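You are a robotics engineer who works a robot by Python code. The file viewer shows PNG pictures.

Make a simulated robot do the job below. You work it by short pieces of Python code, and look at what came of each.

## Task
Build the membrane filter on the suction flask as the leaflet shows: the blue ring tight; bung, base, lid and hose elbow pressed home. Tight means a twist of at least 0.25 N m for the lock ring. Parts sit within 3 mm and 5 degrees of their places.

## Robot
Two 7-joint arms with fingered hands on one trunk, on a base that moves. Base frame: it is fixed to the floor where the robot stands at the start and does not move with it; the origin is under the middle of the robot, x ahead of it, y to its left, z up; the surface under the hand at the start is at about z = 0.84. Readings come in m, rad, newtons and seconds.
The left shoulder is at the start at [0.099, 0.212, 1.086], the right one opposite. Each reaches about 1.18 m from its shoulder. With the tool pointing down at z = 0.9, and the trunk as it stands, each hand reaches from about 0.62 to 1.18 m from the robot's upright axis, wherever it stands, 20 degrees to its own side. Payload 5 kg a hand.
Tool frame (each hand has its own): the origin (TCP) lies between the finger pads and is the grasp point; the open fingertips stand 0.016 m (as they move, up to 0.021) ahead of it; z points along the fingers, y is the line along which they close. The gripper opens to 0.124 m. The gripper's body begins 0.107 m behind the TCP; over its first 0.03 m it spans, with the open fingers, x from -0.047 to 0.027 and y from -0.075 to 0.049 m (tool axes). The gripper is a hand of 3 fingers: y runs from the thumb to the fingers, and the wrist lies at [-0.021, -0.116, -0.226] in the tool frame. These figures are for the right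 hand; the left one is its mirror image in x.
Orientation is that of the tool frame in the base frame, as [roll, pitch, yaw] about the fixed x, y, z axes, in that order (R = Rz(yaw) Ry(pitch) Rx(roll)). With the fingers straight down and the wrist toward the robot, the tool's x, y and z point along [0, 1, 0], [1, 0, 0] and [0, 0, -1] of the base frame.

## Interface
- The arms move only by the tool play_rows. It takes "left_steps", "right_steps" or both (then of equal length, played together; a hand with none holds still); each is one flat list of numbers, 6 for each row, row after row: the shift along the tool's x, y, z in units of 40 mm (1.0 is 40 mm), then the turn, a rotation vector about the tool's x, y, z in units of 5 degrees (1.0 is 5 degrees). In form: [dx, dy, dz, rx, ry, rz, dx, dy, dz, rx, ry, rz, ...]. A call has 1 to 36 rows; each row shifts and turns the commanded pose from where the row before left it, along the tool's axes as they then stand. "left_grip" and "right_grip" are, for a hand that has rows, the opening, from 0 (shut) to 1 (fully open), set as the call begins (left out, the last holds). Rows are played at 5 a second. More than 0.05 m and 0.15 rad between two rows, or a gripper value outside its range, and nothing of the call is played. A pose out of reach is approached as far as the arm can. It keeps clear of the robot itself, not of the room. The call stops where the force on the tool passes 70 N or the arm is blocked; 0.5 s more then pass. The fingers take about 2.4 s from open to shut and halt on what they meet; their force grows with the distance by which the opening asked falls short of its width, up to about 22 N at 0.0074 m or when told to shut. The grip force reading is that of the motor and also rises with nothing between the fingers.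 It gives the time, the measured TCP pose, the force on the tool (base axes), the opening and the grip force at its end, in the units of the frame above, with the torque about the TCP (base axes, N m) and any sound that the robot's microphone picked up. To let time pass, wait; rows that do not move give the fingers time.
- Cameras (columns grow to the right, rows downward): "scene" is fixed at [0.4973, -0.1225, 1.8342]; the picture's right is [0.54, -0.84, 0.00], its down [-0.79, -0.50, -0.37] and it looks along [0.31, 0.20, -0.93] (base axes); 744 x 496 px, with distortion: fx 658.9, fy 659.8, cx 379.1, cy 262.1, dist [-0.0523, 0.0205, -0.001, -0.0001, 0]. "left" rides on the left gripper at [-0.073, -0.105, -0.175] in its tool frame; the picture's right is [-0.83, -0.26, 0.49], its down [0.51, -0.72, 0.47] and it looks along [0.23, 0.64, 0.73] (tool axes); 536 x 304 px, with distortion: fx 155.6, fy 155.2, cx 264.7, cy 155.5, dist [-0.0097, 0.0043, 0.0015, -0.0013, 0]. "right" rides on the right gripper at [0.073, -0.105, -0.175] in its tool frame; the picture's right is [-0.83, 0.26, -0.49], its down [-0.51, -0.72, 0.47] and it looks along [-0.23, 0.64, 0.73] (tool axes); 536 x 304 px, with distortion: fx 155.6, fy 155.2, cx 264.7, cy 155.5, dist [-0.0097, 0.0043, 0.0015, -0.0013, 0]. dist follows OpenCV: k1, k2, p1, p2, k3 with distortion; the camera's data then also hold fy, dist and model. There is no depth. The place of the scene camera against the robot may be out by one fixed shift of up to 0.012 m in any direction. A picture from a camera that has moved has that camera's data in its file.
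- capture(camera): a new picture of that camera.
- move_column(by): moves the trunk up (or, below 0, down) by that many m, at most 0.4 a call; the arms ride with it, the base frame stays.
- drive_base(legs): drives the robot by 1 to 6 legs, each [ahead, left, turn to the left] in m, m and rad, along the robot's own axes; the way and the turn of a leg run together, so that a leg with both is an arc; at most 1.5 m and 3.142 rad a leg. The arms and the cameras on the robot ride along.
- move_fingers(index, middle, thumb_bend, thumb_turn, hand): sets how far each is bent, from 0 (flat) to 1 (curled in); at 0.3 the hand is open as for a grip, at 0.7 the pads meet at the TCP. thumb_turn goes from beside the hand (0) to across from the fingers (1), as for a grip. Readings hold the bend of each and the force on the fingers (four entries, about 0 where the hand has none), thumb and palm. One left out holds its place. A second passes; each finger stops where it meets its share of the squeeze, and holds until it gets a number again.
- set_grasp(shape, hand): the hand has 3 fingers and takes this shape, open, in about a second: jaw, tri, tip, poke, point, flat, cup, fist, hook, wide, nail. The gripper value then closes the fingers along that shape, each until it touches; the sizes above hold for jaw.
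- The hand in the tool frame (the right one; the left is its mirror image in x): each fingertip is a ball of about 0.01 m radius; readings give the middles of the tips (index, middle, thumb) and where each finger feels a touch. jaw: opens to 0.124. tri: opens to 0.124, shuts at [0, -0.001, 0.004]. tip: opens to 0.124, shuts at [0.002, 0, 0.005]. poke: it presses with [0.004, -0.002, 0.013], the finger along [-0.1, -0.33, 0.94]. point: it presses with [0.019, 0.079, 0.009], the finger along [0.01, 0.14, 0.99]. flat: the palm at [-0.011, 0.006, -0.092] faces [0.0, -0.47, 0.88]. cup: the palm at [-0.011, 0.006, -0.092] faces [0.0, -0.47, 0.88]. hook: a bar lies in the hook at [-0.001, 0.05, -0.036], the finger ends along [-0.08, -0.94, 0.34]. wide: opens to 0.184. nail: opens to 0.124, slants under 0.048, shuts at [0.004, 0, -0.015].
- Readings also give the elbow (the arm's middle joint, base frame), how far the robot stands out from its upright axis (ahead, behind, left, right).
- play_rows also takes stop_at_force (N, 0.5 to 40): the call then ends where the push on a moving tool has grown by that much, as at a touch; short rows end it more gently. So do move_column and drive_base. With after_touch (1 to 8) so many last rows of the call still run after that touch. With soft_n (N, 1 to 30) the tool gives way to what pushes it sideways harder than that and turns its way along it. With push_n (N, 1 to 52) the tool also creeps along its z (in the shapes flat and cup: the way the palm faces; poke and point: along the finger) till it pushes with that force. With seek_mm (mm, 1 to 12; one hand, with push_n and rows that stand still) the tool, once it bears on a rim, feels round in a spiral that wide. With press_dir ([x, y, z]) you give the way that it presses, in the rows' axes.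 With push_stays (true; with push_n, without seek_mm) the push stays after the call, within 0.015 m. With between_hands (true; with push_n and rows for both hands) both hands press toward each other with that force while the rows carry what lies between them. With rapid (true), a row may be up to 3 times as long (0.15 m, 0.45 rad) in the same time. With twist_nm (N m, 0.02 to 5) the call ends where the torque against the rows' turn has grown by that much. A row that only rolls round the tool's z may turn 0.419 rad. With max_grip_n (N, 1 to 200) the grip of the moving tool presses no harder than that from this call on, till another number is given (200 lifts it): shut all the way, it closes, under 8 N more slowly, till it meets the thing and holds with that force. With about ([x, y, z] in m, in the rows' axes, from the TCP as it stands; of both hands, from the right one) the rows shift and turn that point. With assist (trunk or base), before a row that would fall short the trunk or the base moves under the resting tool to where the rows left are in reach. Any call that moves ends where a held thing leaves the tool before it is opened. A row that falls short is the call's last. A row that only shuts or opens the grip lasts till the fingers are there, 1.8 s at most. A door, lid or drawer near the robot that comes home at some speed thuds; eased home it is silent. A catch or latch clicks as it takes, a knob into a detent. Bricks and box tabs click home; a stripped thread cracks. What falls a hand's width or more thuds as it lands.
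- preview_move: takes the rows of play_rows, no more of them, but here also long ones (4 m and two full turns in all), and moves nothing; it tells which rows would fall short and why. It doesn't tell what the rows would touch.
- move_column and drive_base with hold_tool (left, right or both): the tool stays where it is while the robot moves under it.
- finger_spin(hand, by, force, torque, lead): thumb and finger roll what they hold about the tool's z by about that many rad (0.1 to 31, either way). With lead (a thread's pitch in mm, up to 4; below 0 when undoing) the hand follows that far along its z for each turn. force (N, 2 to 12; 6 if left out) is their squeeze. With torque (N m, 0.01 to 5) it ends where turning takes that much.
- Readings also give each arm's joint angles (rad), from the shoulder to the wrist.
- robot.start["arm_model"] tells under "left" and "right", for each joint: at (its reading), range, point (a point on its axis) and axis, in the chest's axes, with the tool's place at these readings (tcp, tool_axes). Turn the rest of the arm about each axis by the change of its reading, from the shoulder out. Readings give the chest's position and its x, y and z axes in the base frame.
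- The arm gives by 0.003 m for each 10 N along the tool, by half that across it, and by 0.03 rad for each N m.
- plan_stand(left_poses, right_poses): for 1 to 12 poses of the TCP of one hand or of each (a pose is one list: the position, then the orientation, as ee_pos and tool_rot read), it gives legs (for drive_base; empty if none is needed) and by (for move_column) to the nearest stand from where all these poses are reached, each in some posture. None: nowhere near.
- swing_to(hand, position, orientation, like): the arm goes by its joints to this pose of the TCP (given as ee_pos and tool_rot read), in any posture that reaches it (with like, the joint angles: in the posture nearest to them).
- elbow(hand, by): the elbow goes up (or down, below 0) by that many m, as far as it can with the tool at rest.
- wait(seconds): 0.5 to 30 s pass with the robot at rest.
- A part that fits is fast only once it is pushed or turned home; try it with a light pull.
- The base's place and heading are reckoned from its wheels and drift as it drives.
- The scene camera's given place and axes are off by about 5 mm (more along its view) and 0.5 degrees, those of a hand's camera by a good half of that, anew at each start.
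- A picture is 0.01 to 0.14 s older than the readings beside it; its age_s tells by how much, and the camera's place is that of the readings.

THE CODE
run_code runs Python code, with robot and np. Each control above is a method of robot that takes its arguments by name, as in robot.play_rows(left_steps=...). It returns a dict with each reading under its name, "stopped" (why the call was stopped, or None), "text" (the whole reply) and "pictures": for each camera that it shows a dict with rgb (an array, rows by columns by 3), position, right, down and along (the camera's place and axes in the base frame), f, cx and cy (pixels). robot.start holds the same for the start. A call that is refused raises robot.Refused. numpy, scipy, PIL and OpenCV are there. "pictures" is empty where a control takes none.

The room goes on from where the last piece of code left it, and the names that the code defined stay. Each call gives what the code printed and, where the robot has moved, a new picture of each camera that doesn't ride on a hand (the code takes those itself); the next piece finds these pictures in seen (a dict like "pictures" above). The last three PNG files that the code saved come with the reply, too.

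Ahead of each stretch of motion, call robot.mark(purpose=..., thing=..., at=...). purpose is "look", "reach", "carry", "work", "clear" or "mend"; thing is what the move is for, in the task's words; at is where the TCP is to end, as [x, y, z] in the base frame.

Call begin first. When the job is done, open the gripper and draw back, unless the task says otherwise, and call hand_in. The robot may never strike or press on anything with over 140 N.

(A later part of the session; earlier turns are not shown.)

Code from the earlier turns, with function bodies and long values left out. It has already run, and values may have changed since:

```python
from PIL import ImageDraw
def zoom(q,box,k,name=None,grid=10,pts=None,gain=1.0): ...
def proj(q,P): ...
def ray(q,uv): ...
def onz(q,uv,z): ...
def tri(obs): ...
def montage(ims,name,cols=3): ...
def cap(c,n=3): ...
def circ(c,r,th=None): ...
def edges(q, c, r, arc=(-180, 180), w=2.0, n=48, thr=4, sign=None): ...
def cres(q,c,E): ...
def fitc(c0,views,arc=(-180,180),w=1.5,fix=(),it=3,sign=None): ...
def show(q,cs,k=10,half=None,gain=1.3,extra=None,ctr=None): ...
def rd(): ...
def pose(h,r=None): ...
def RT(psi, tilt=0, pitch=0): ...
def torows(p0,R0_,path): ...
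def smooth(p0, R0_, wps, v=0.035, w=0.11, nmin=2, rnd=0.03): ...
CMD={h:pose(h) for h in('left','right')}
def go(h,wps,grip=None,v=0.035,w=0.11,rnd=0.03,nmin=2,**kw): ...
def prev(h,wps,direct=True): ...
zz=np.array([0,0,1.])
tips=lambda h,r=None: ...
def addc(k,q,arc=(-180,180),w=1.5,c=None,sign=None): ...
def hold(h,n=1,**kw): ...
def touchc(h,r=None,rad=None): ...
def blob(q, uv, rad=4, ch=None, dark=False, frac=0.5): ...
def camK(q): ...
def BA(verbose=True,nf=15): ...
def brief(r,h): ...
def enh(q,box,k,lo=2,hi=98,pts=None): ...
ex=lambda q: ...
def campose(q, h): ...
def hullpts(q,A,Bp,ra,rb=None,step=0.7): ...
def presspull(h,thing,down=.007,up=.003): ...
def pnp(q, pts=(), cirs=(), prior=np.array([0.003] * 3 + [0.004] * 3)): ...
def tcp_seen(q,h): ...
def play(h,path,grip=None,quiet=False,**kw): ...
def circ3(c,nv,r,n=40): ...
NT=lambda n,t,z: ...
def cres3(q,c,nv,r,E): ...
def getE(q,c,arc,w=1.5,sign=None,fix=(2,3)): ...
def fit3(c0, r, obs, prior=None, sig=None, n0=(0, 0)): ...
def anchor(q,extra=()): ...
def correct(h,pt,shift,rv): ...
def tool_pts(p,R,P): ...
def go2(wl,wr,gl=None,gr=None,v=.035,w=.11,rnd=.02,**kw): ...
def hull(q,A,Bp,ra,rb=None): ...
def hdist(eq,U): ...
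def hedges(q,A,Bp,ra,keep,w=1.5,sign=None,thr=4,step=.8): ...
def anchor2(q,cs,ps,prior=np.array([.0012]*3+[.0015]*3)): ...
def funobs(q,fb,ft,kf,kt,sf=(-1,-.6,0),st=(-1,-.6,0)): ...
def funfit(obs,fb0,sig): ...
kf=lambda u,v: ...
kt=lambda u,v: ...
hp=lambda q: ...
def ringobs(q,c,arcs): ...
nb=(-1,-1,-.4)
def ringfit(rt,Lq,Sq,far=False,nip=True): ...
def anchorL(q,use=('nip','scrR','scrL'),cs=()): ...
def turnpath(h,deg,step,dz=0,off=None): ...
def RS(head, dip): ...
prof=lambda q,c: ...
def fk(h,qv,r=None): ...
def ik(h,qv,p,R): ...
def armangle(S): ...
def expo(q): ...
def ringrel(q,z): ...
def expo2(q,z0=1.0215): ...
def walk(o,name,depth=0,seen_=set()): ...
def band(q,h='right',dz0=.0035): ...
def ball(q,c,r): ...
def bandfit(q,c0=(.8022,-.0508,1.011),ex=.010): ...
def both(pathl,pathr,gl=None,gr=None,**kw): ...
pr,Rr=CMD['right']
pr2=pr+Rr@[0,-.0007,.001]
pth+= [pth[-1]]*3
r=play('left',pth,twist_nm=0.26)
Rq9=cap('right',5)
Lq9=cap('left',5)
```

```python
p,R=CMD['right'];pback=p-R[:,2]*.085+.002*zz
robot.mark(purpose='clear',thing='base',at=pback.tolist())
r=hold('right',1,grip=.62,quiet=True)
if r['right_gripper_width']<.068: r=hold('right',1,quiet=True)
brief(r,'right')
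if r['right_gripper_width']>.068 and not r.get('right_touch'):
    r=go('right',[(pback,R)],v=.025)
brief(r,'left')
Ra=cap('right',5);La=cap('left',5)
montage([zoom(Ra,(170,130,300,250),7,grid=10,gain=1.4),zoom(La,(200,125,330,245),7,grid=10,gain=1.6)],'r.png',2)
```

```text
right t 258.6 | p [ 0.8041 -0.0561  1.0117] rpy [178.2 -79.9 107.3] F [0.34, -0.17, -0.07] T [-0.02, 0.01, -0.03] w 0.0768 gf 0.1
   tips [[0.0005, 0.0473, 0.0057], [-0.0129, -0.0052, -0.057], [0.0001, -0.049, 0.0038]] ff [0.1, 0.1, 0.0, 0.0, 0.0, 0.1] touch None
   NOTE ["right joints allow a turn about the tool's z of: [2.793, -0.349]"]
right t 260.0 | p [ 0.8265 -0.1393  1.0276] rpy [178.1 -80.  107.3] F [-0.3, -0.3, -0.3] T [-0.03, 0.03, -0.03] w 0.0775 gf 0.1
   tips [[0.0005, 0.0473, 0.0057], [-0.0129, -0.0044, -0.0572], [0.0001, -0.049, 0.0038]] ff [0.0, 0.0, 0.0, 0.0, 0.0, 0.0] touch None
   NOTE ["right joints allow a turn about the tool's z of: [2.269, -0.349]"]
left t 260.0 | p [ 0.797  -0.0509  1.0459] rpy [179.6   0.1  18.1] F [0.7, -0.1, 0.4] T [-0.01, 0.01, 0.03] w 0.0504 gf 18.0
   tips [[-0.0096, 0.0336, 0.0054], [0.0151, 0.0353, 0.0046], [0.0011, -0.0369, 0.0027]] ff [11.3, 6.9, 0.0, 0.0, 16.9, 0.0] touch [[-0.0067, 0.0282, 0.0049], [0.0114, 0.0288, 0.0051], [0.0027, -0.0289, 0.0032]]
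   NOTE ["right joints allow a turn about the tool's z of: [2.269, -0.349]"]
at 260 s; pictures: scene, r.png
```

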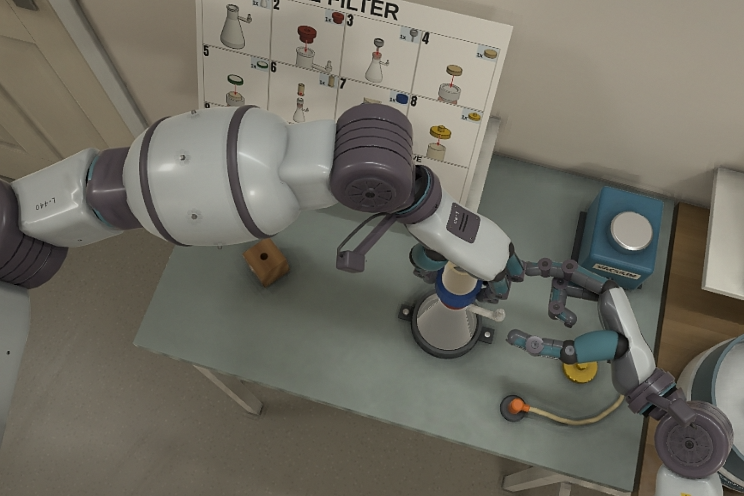

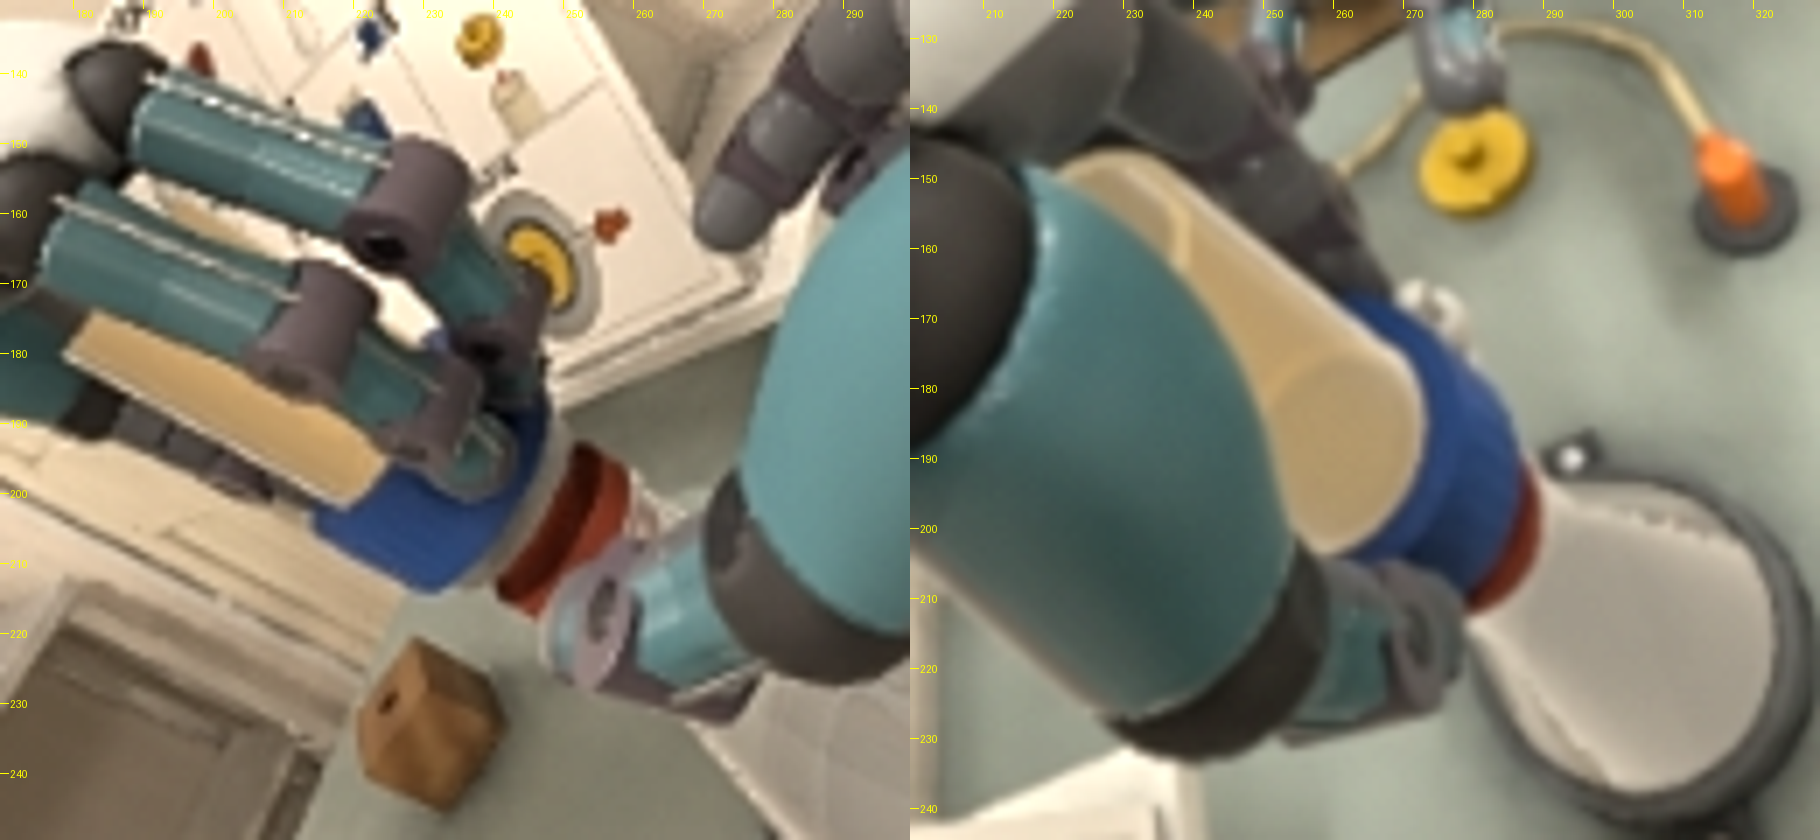

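```python
p,R=CMD['left'];Pseat=(p.copy(),R.copy())
robot.mark(purpose='mend',thing='bung',at=(p+.025*zz).tolist())
r=go('left',[(p+.025*zz,R)],v=.007)
Ra2=cap('right',5);La2=cap('left',5)
montage([zoom(Ra2,(170,130,300,250),7,grid=10,gain=1.4),zoom(La2,(200,125,330,245),7,grid=10,gain=1.6)],'r.png',2)
```

```text
left t 261.4 | p [ 0.7973 -0.0517  1.0727] rpy [179.6   0.1  18. ] F [-0.2, 0.1, -2.5] T [0.0, 0.02, 0.02] w 0.0508 gf 17.7
   tips [[-0.0079, 0.0338, 0.0056], [0.0159, 0.035, 0.005], [-0.0009, -0.0373, 0.0039]] ff [11.8, 6.1, 0.0, 0.1, 17.2, 0.1] touch [[-0.0065, 0.0274, 0.0059], [0.0127, 0.0279, 0.0051], [0.0006, -0.0294, 0.0031]]
   NOTE ["left joints allow a turn about the tool's z of: [1.571, -3.491]"]
at 261 s; pictures: scene, r.png
```

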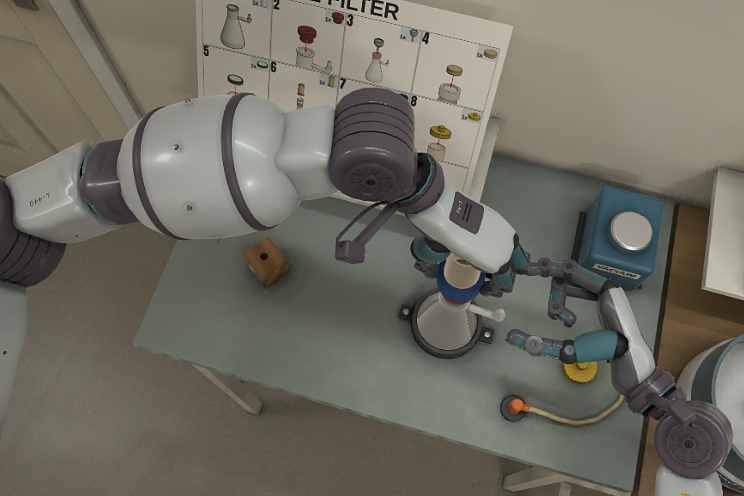

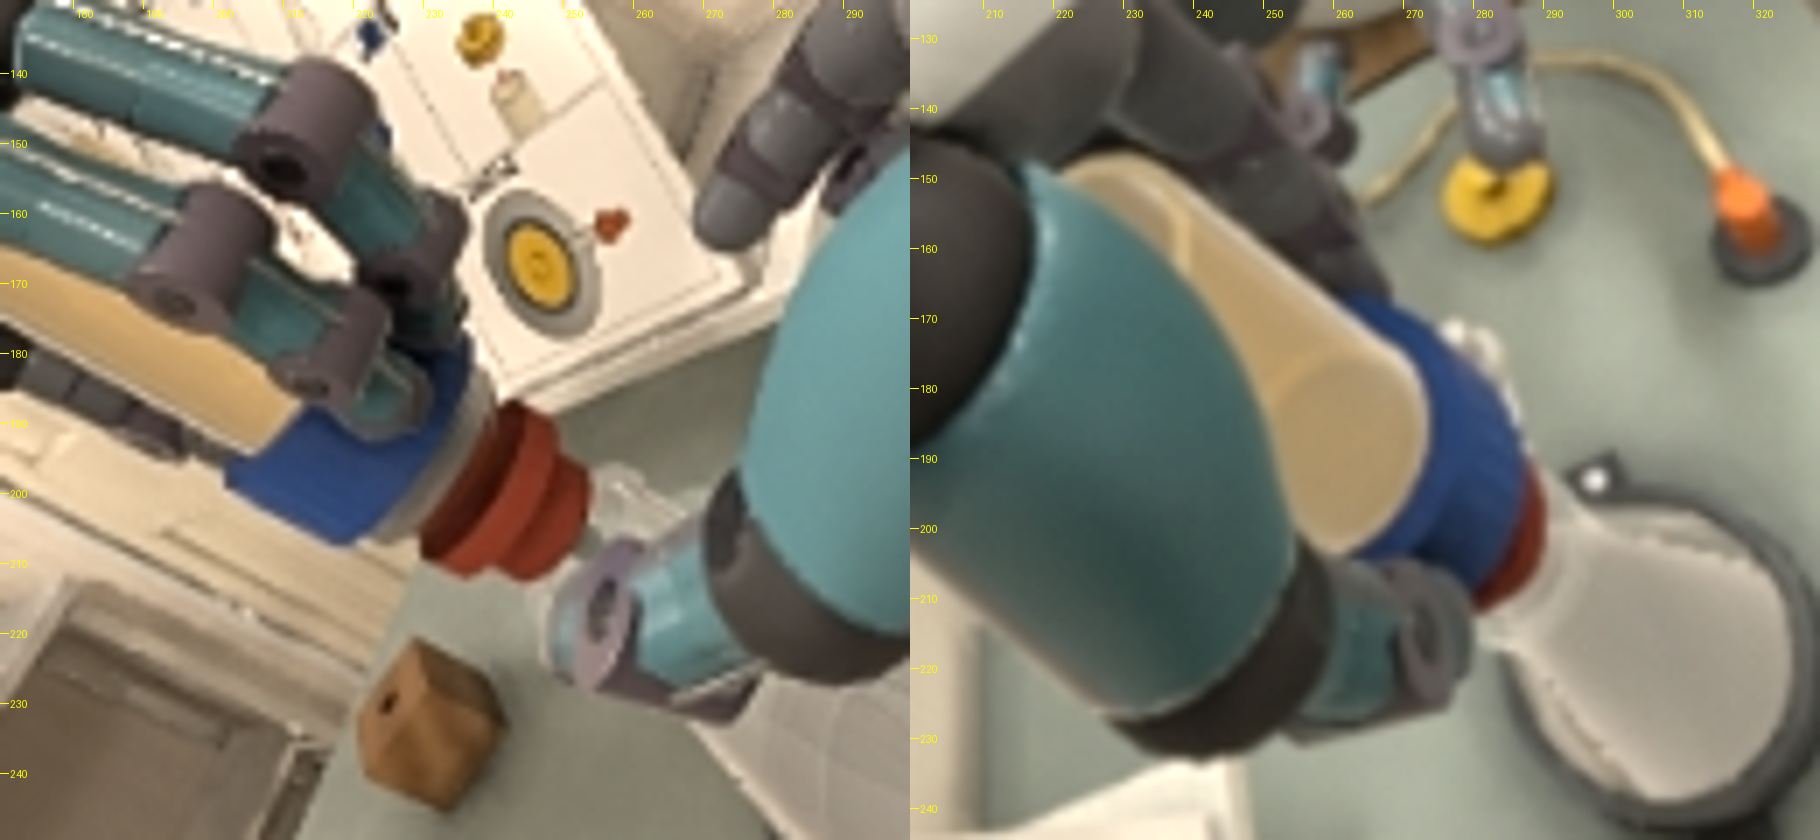

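```python
p,R=Pseat
robot.mark(purpose='carry',thing='bung',at=p.tolist())
r=go('left',[(p-.006*zz,R)],v=.004,stop_at_force=9)
print(r['stopped'])
Ra3=cap('right',5)
montage([zoom(Ra,(190,150,290,240),9,grid=10,gain=1.4),zoom(Ra3,(190,150,290,240),9,grid=10,gain=1.4)],'r.png',2)
```

```text
left t 264.1 | p [ 0.7976 -0.0507  1.0462] rpy [179.6   0.1  18.1] F [0.0, -0.1, 0.9] T [0.0, 0.02, 0.01] w 0.0507 gf 17.5
   tips [[-0.0079, 0.0338, 0.0056], [0.0158, 0.0347, 0.0042], [0.0012, -0.0364, 0.0026]] ff [12.2, 6.8, 0.0, 0.0, 17.7, 0.1] touch [[-0.0066, 0.0279, 0.0051], [0.013, 0.0285, 0.0049], [0.0016, -0.0292, 0.0028]]
   NOTE ["left joints allow a turn about the tool's z of: [1.745, -3.665]", "stopped in row 9 (left hand): the force on the tool changed by as much as was asked; the commanded pose now lies on the row's line, as far along as the tool got"]
stopped in row 9 (left hand): the force on the tool changed by as much as was asked; the commanded pose now lies on the row's line, as far along as the tool got
at 264 s; pictures: scene, r.png
```

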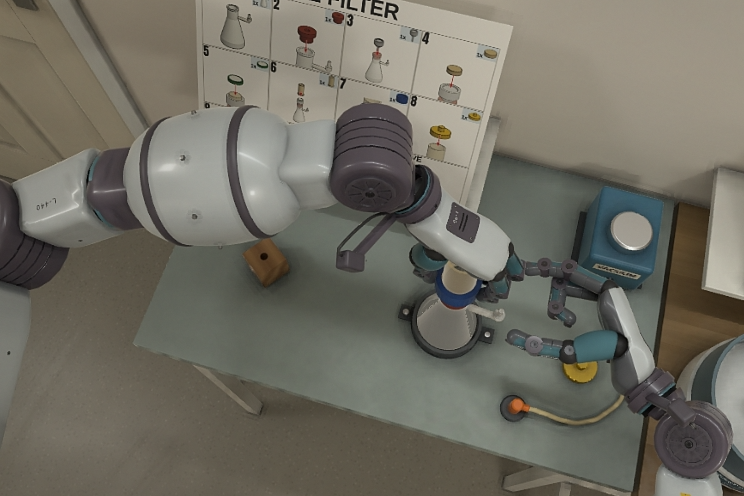

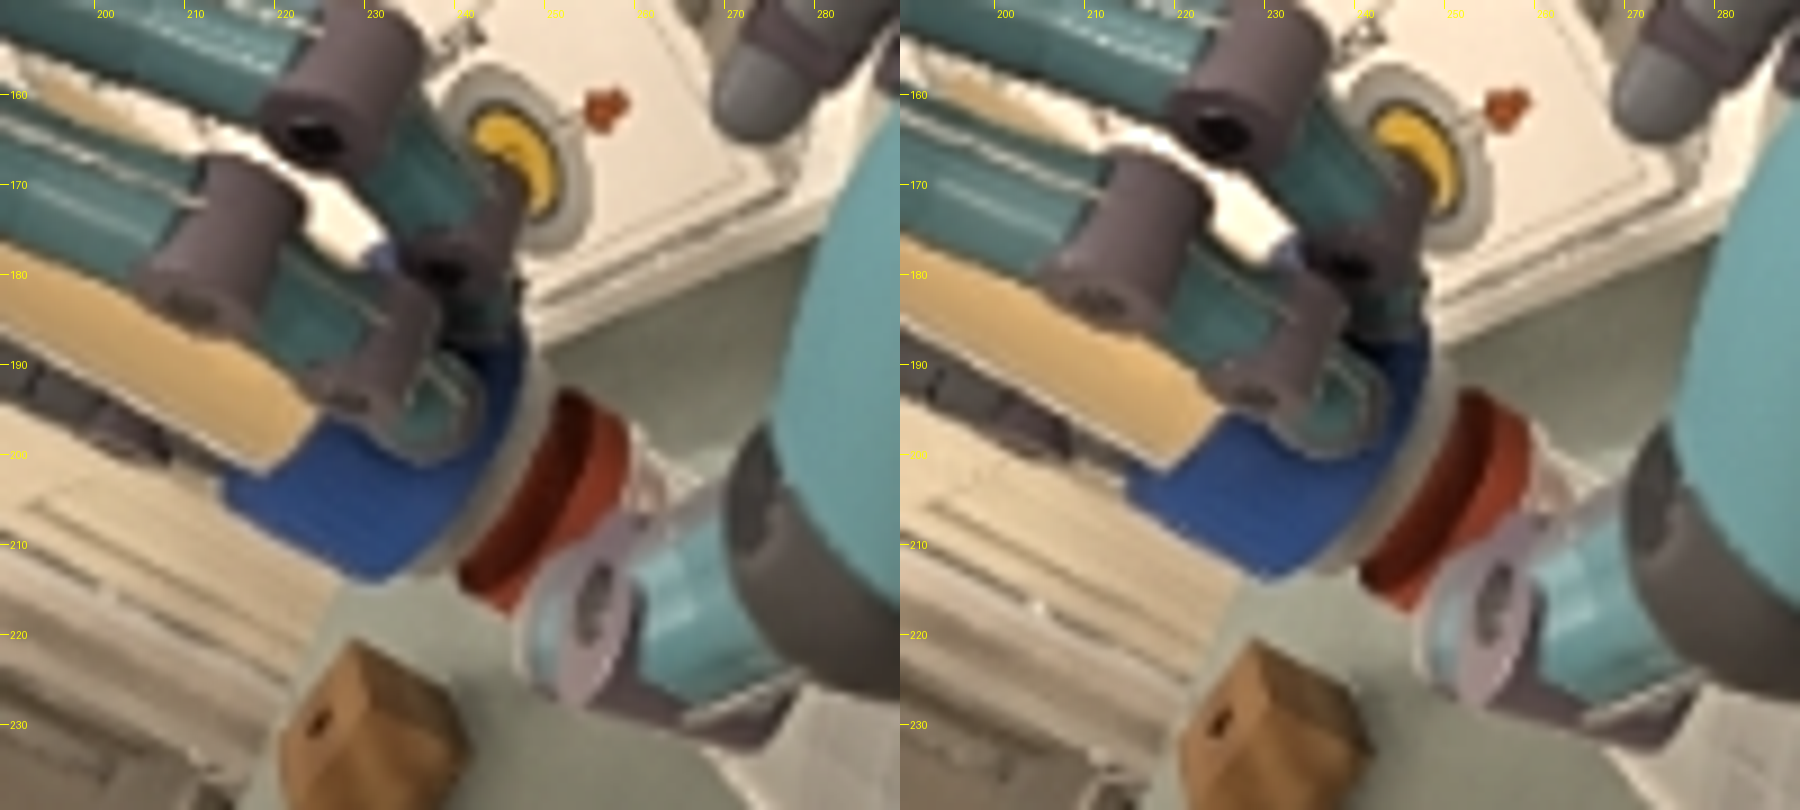

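```python
p,R=CMD['left'];Pseat=(p.copy(),R.copy())
robot.mark(purpose='work',thing='bung',at=p.tolist())
r=play('left',[(p-.0035*zz,R),(p-.007*zz,R),(p-.007*zz,R),(p-.007*zz,R),(p-.007*zz,R)])
```

```text
left t 265.2 | p [ 0.7966 -0.0514  1.0451] rpy [179.5  -0.2  18.2] F [1.76, -0.39, 10.9] T [0.06, -0.03, 0.0] w 0.0507 gf 18.3
   tips [[-0.0079, 0.0338, 0.0056], [0.016, 0.0347, 0.0048], [0.0012, -0.0364, 0.0026]] ff [11.6, 7.6, 0.0, 0.1, 16.6, 0.0] touch [[-0.0061, 0.0274, 0.0047], [0.0132, 0.0293, 0.0046], [0.001, -0.0291, 0.0019]]
   NOTE ["left joints allow a turn about the tool's z of: [1.92, -3.665]"]
at 265 s; pictures: scene
```

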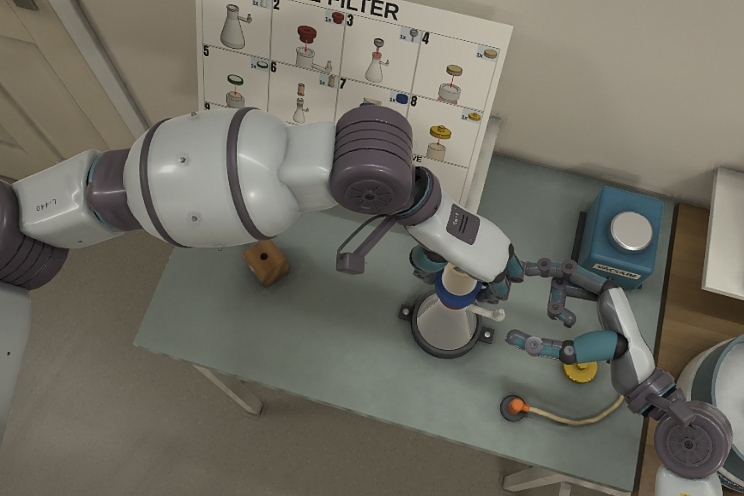

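```python
p,R=Pseat;sh=np.array([.0005,0,0])
r=play('left',[(p+sh-.010*zz,R),(p+sh-.013*zz,R),(p+sh-.013*zz,R),(p+sh-.013*zz,R),(p+sh-.013*zz,R)])
Ra4=cap('right',5)
montage([zoom(Ra3,(190,150,290,240),9,grid=10,gain=1.4),zoom(Ra4,(190,150,290,240),9,grid=10,gain=1.4)],'r.png',2)
```

```text
left t 266.3 | p [ 0.7976 -0.0514  1.0432] rpy [179.3  -0.2  18.2] F [4.72, -2.25, 18.32] T [0.01, -0.09, 0.05] w 0.0505 gf 17.7
   tips [[-0.0079, 0.0343, 0.0039], [0.016, 0.0347, 0.0048], [0.0012, -0.0364, 0.0026]] ff [12.6, 9.1, 0.0, 0.0, 16.8, 0.1] touch [[-0.0059, 0.028, 0.0032], [0.0129, 0.0289, 0.0044], [0.0023, -0.0288, 0.0041]]
   NOTE ["left joints allow a turn about the tool's z of: [2.094, -3.665]"]
at 266 s; pictures: scene, r.png
```

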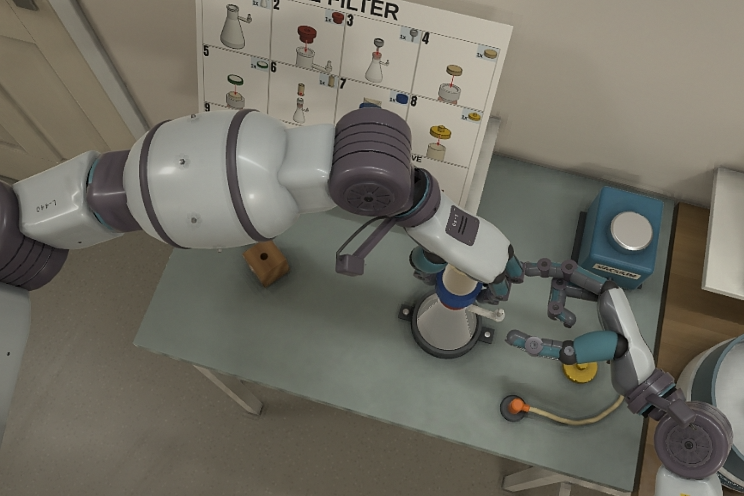

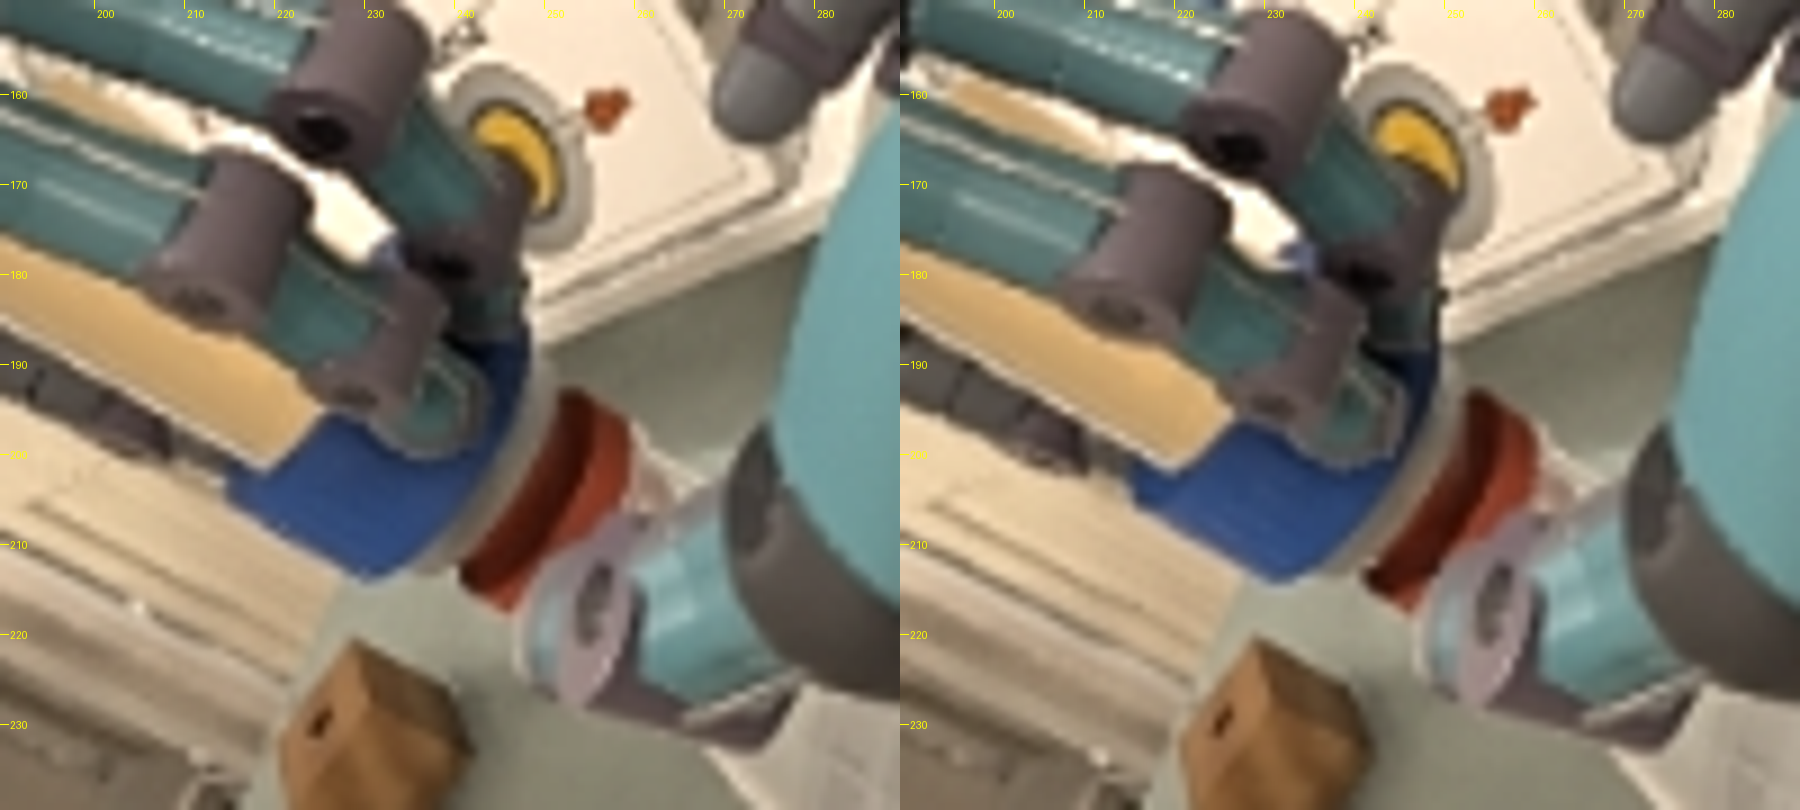

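```python
p,R=Pseat
robot.mark(purpose='work',thing='bung',at=(p+.005*zz).tolist())
r=play('left',[(p-.007*zz,R),(p-.001*zz,R),(p+.003*zz,R),(p+.006*zz,R),(p+.006*zz,R),(p+.006*zz,R),(p+.006*zz,R)])
Ra5=cap('right',5)
montage([zoom(Ra3,(190,150,290,240),9,grid=10,gain=1.4),zoom(Ra5,(190,150,290,240),9,grid=10,gain=1.4)],'r.png',2)
```

```text
left t 267.8 | p [ 0.7973 -0.0505  1.0512] rpy [179.5   0.1  18.2] F [0.66, -0.23, -2.73] T [-0.07, 0.0, 0.02] w 0.0495 gf 18.0
   tips [[-0.0089, 0.0333, 0.0052], [0.016, 0.0347, 0.0048], [0.0012, -0.0366, 0.0032]] ff [10.1, 6.0, 0.1, 0.0, 15.5, 0.1] touch [[-0.0067, 0.0266, 0.0041], [0.0128, 0.029, 0.0051], [0.0012, -0.0288, 0.0043]]
   NOTE ["left joints allow a turn about the tool's z of: [1.92, -3.665]"]
at 268 s; pictures: scene, r.png
```

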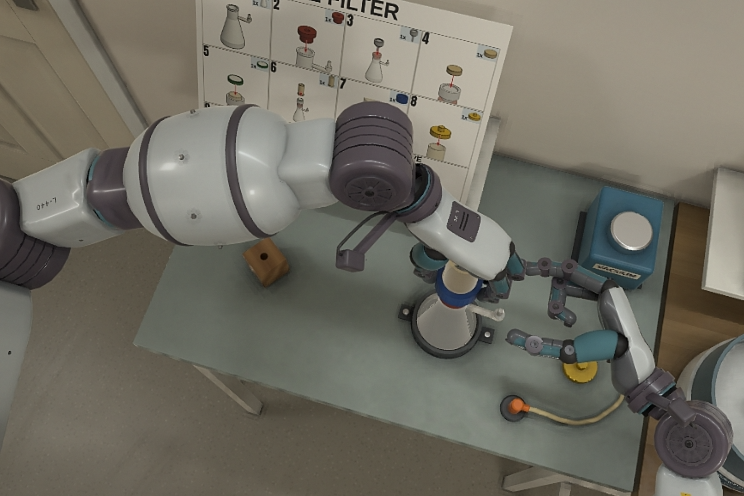

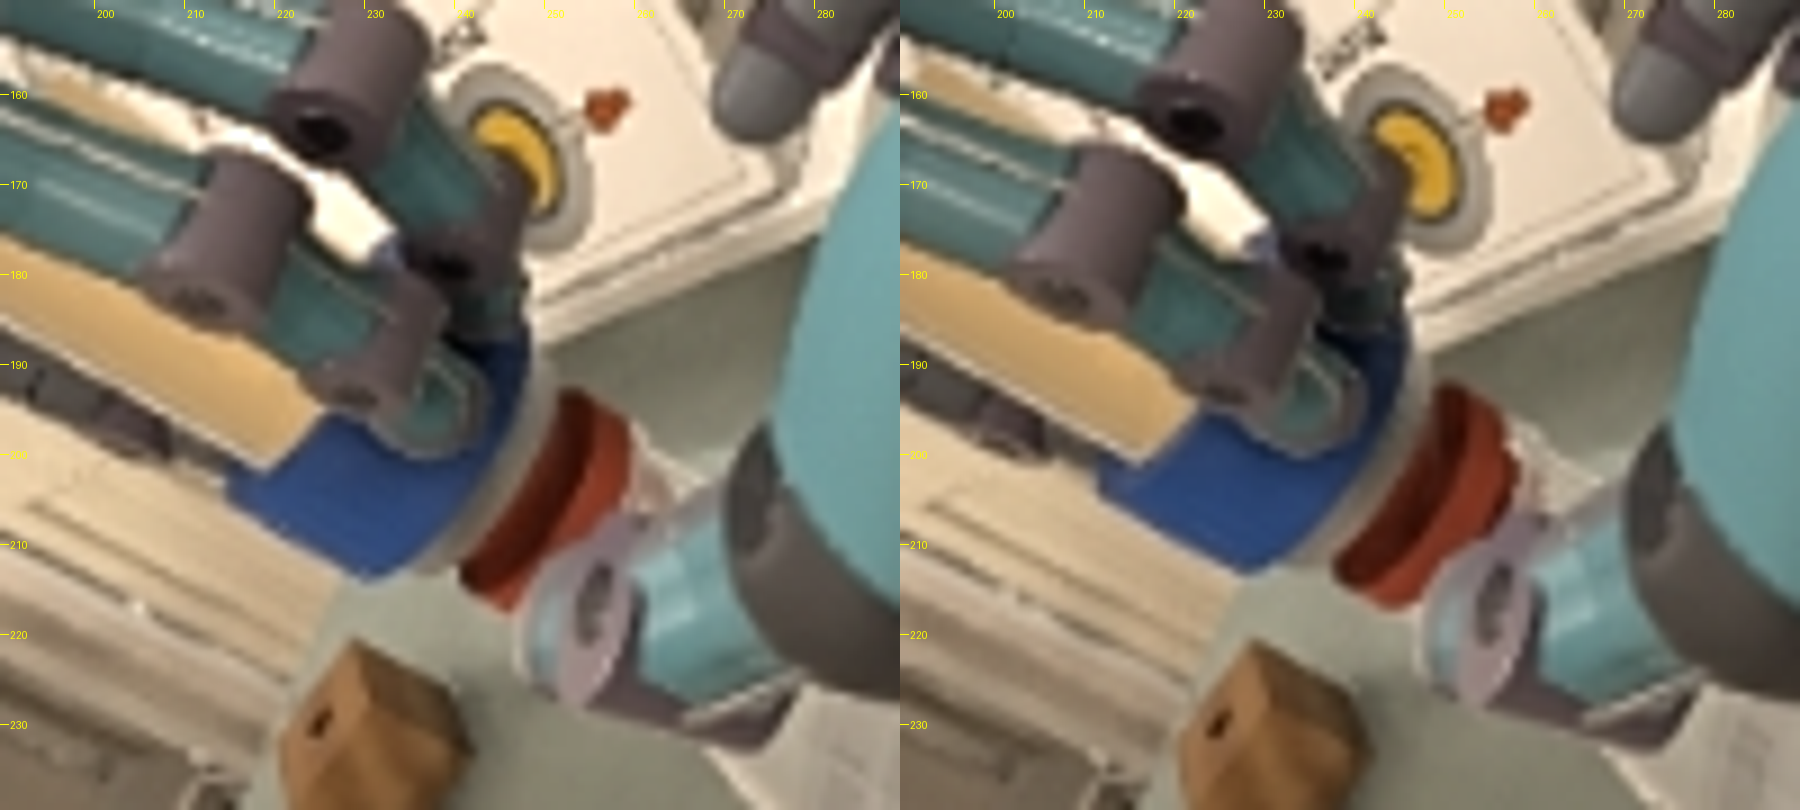

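```python
p,R=Pseat
robot.mark(purpose='mend',thing='bung',at=(p+.065*zz).tolist())
r=go('left',[(p+.065*zz,R)],v=.012)
Ra6=cap('right',5);La6=cap('left',5)
montage([zoom(Ra6,(150,120,290,250),7,grid=10,gain=1.4),zoom(La6,(200,125,330,255),7,grid=10,gain=1.6)],'r.png',2)
```

```text
left t 269.4 | p [ 0.7975 -0.05    1.1105] rpy [179.6   0.1  18.2] F [0.1, 0.1, -1.7] T [-0.01, 0.02, -0.02] w 0.0494 gf 18.1
   tips [[-0.0089, 0.0333, 0.0052], [0.016, 0.0347, 0.0048], [0.0012, -0.0366, 0.0032]] ff [10.0, 5.8, 0.1, 0.0, 15.9, 0.0] touch [[-0.0066, 0.0268, 0.0049], [0.0132, 0.0288, 0.0049], [0.0008, -0.0284, 0.0037]]
   NOTE ["left joints allow a turn about the tool's z of: [1.396, -3.316]"]
at 269 s; pictures: scene, r.png
```

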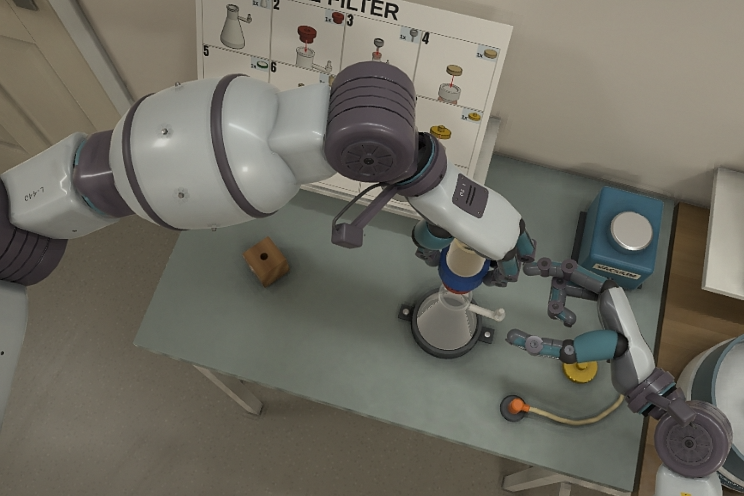

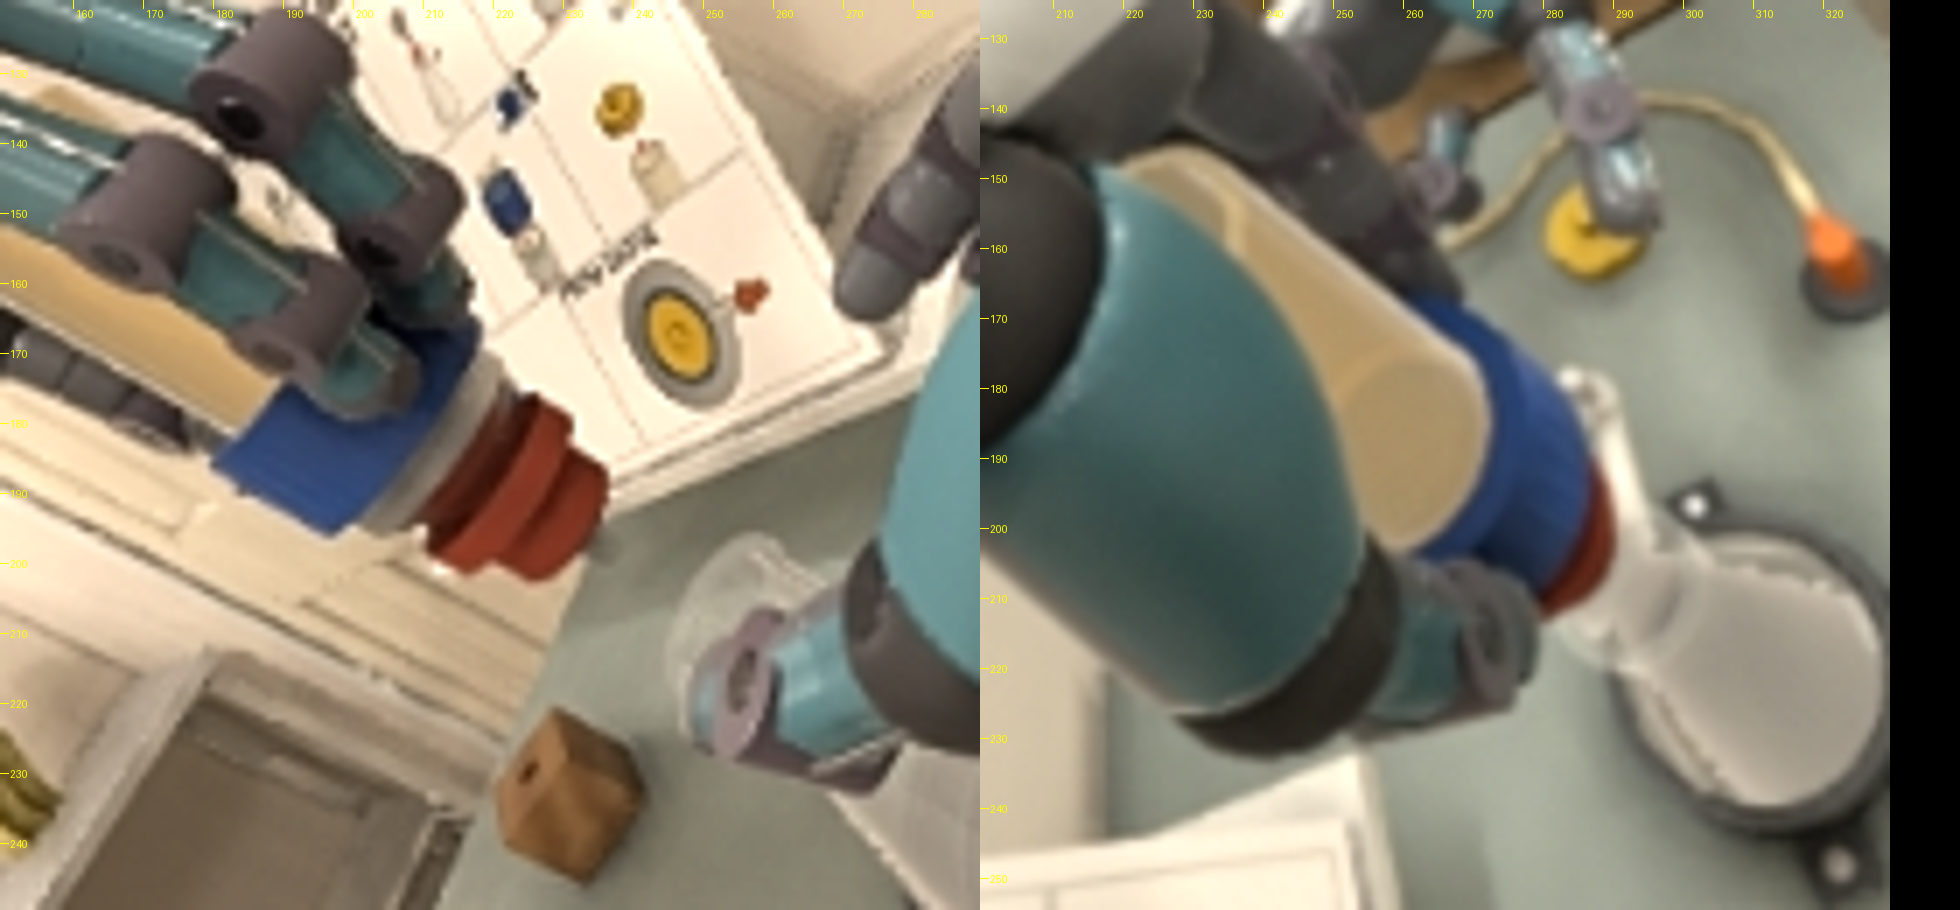

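```python
def circ3(c,nv,r,n=40):
    a=np.cross(nv,[0,1,0]);a/=np.linalg.norm(a);b=np.cross(nv,a);th=np.linspace(0,2*np.pi,n,endpoint=False)
    return c+r*(np.cos(th)[:,None]*a+np.sin(th)[:,None]*b)
def stackfit(Lq,Rq,c0,sig=np.array([.003,.003,.002,.05,.05]),it=3):
    # c = centre of the base head's bottom
    x=np.r_[c0,0,0]
    SL=[(.1117,.0217,(100,215),nb),(.0396,.0221,(-25,70),nb),(.0098,.03,(0,60),(1,-.3,-1)),(-.0218,.0229,(-10,55),(0.6,1,1))]
    SR=[(.0098,.03,(-75,70),(1,.7,-.5)),(0,.025,(-40,40),(-.3,-1,-1)),(-.0118,.0229,(-50,50),(1,.3,.2)),(.0396,.0221,(-70,-35),(-1,-.7,.5))]
    for k in range(it):
        nv=np.array([x[3],x[4],1.]);obs=[]
        for q,S in ((Lq,SL),(Rq,SR)):
            if q is None: continue
            for dz,rr,arc,sg in S:
                E=edges(q,x[:3]+dz*nv,rr,arc,w=3 if k==0 else 1.8,sign=sg if sg!=nb or dz<.1 else None,n=72,thr=8)
                if len(E)>2: obs.append((q,E,dz,rr))
        x,s=fit3(np.array(c0),0,obs,sig=sig)
    nv=np.array([x[3],x[4],1.]);ims=[]
    for q,S in ((Lq,SL),(Rq,SR)):
        if q is None: continue
        ex=[proj(q,circ3(x[:3]+dz*nv,nv,rr)) for dz,rr,arc,sg in S+[(.1117,.0217,0,0)]]
        m=np.concatenate(ex);ctr=(m.min(0)+m.max(0))/2
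        im=show(q,[],k=8,half=56,ctr=ctr,extra=ex);d=ImageDraw.Draw(im);x0,y0=int(ctr[0]-56),int(ctr[1]-56)
        for o in obs:
            if o[0] is q:
                for u,v,_ in o[1]: X=(u-x0+.5)*8;Y=(v-y0+.5)*8;d.ellipse([X-2,Y-2,X+2,Y+2],fill=(255,0,255))
        ims.append(im)
    return x,s,ims
for q in (La6,Ra6):q['d']=np.zeros(6)
x,s,ims=stackfit(La6,Ra6,[.8015,-.0505,1.0755]);print(x,s);montage(ims,'r.png',2)
```

```text
[ 0.8009 -0.048   1.0766 -0.007  -0.0115] [0.0001 0.0003 0.0001 0.0026 0.0033]
at 269 s; pictures: r.png
```

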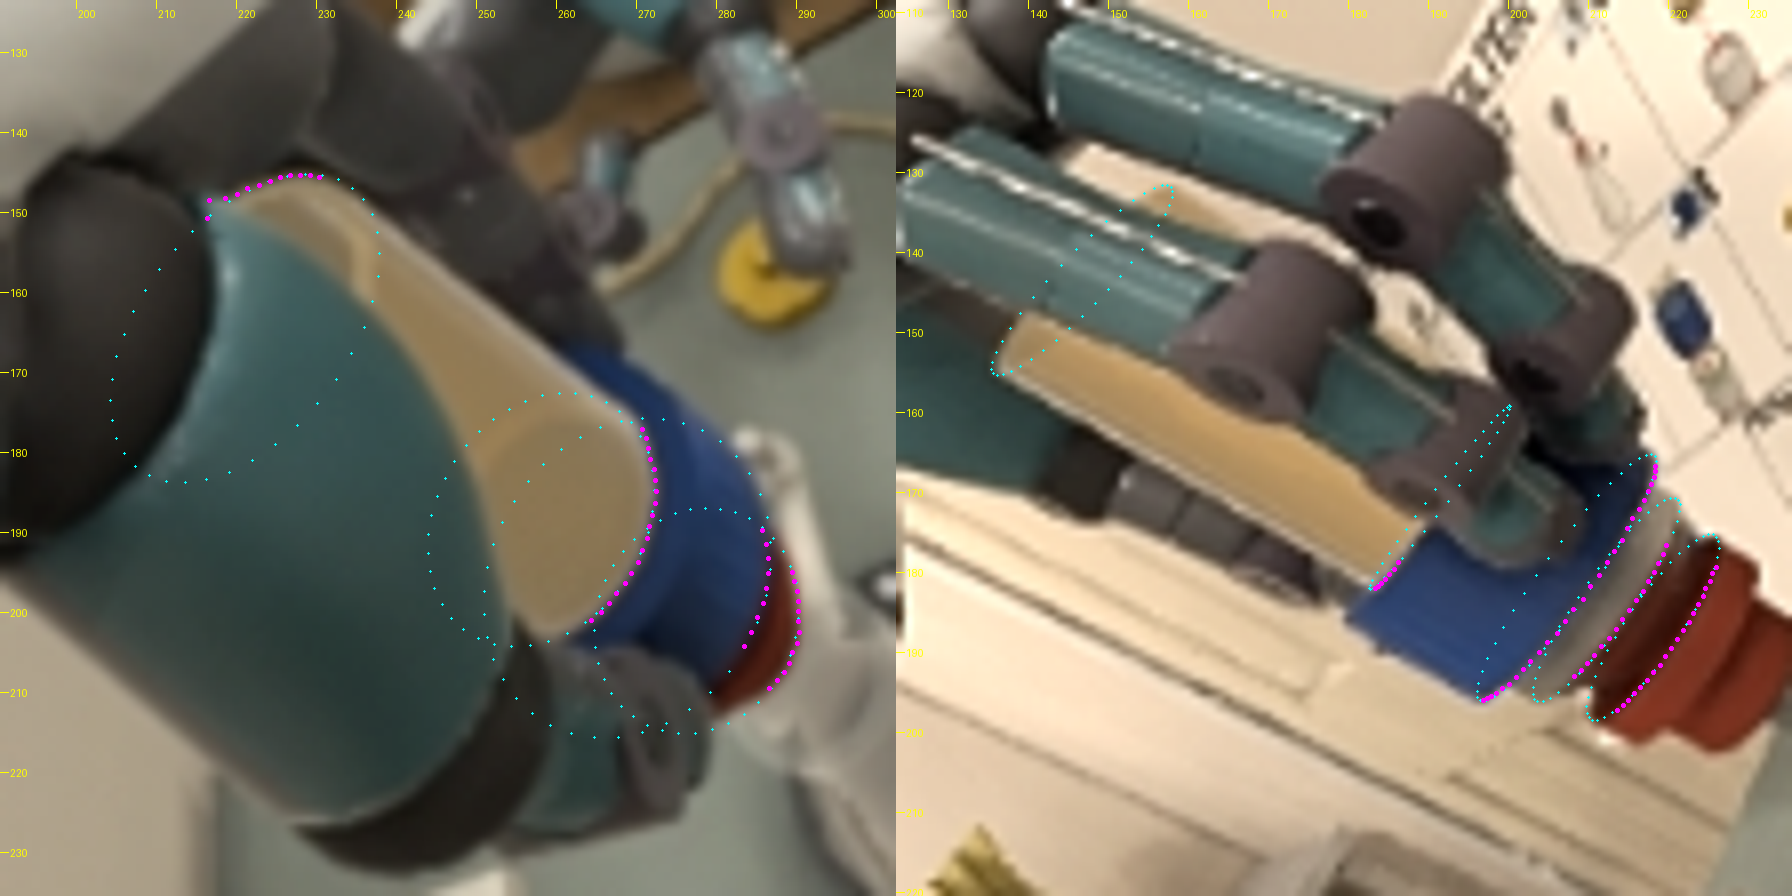

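```python
p,R=Pseat
robot.mark(purpose='carry',thing='bung',at=p.tolist())
r=go('left',[(p-.007*zz,R)],v=.005,stop_at_force=10)
print(r['stopped'])
```

```text
left t 273.4 | p [ 0.797  -0.0521  1.0441] rpy [179.6   0.1  18.2] F [1.0, -0.5, 0.0] T [-0.03, 0.0, 0.02] w 0.0501 gf 18.1
   tips [[-0.0089, 0.0333, 0.0052], [0.0164, 0.0355, 0.005], [0.0012, -0.0366, 0.0032]] ff [10.5, 6.6, 0.0, 0.0, 16.4, 0.0] touch [[-0.0065, 0.0275, 0.005], [0.0136, 0.0289, 0.0054], [0.0022, -0.0286, 0.004]]
   NOTE ["left joints allow a turn about the tool's z of: [1.92, -3.665]", "stopped in row 16 (left hand): the force on the tool changed by as much as was asked; the commanded pose now lies on the row's line, as far along as the tool got"]
stopped in row 16 (left hand): the force on the tool changed by as much as was asked; the commanded pose now lies on the row's line, as far along as the tool got
at 273 s; pictures: scene
```

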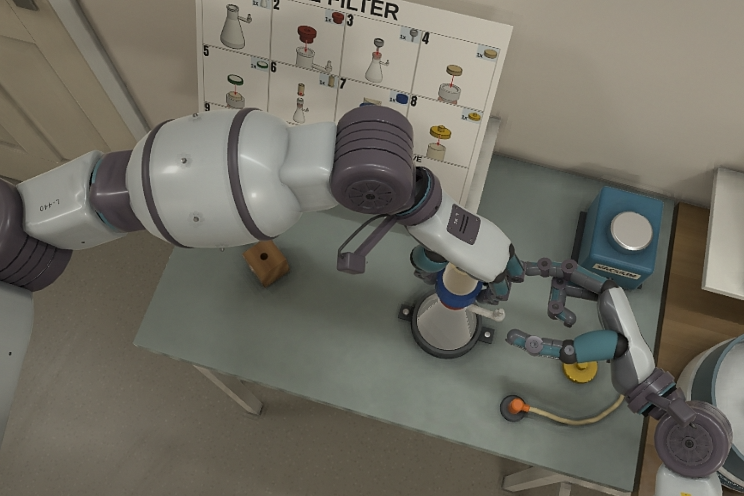

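```python
p,R=CMD['left'];Pseat=(p.copy(),R.copy())
robot.mark(purpose='work',thing='bung',at=p.tolist())
r=play('left',[(p-.004*zz,R)]+[(p-.008*zz,R)]*5)
Ra7=cap('right',5);La7=cap('left',5)
x,s,ims=stackfit(La7,Ra7,[.8015,-.0505,1.011]);print(x,s);montage(ims,'r.png',2)
```

```text
left t 274.7 | p [ 0.7962 -0.0515  1.044 ] rpy [179.3  -0.2  18.2] F [1.06, -0.35, 11.67] T [0.02, -0.01, 0.0] w 0.0505 gf 17.6
   tips [[-0.0089, 0.0333, 0.0052], [0.0164, 0.0355, 0.005], [0.0018, -0.0368, 0.0035]] ff [12.5, 8.3, 0.0, 0.1, 17.9, 0.0] touch [[-0.0059, 0.028, 0.0047], [0.0135, 0.029, 0.0051], [0.0019, -0.0283, 0.0039]]
   NOTE ["left joints allow a turn about the tool's z of: [2.094, -3.665]"]
[ 0.8015 -0.0495  1.0105 -0.0164 -0.0032] [0.0001 0.0002 0.0001 0.0027 0.0035]
at 275 s; pictures: scene, r.png
```

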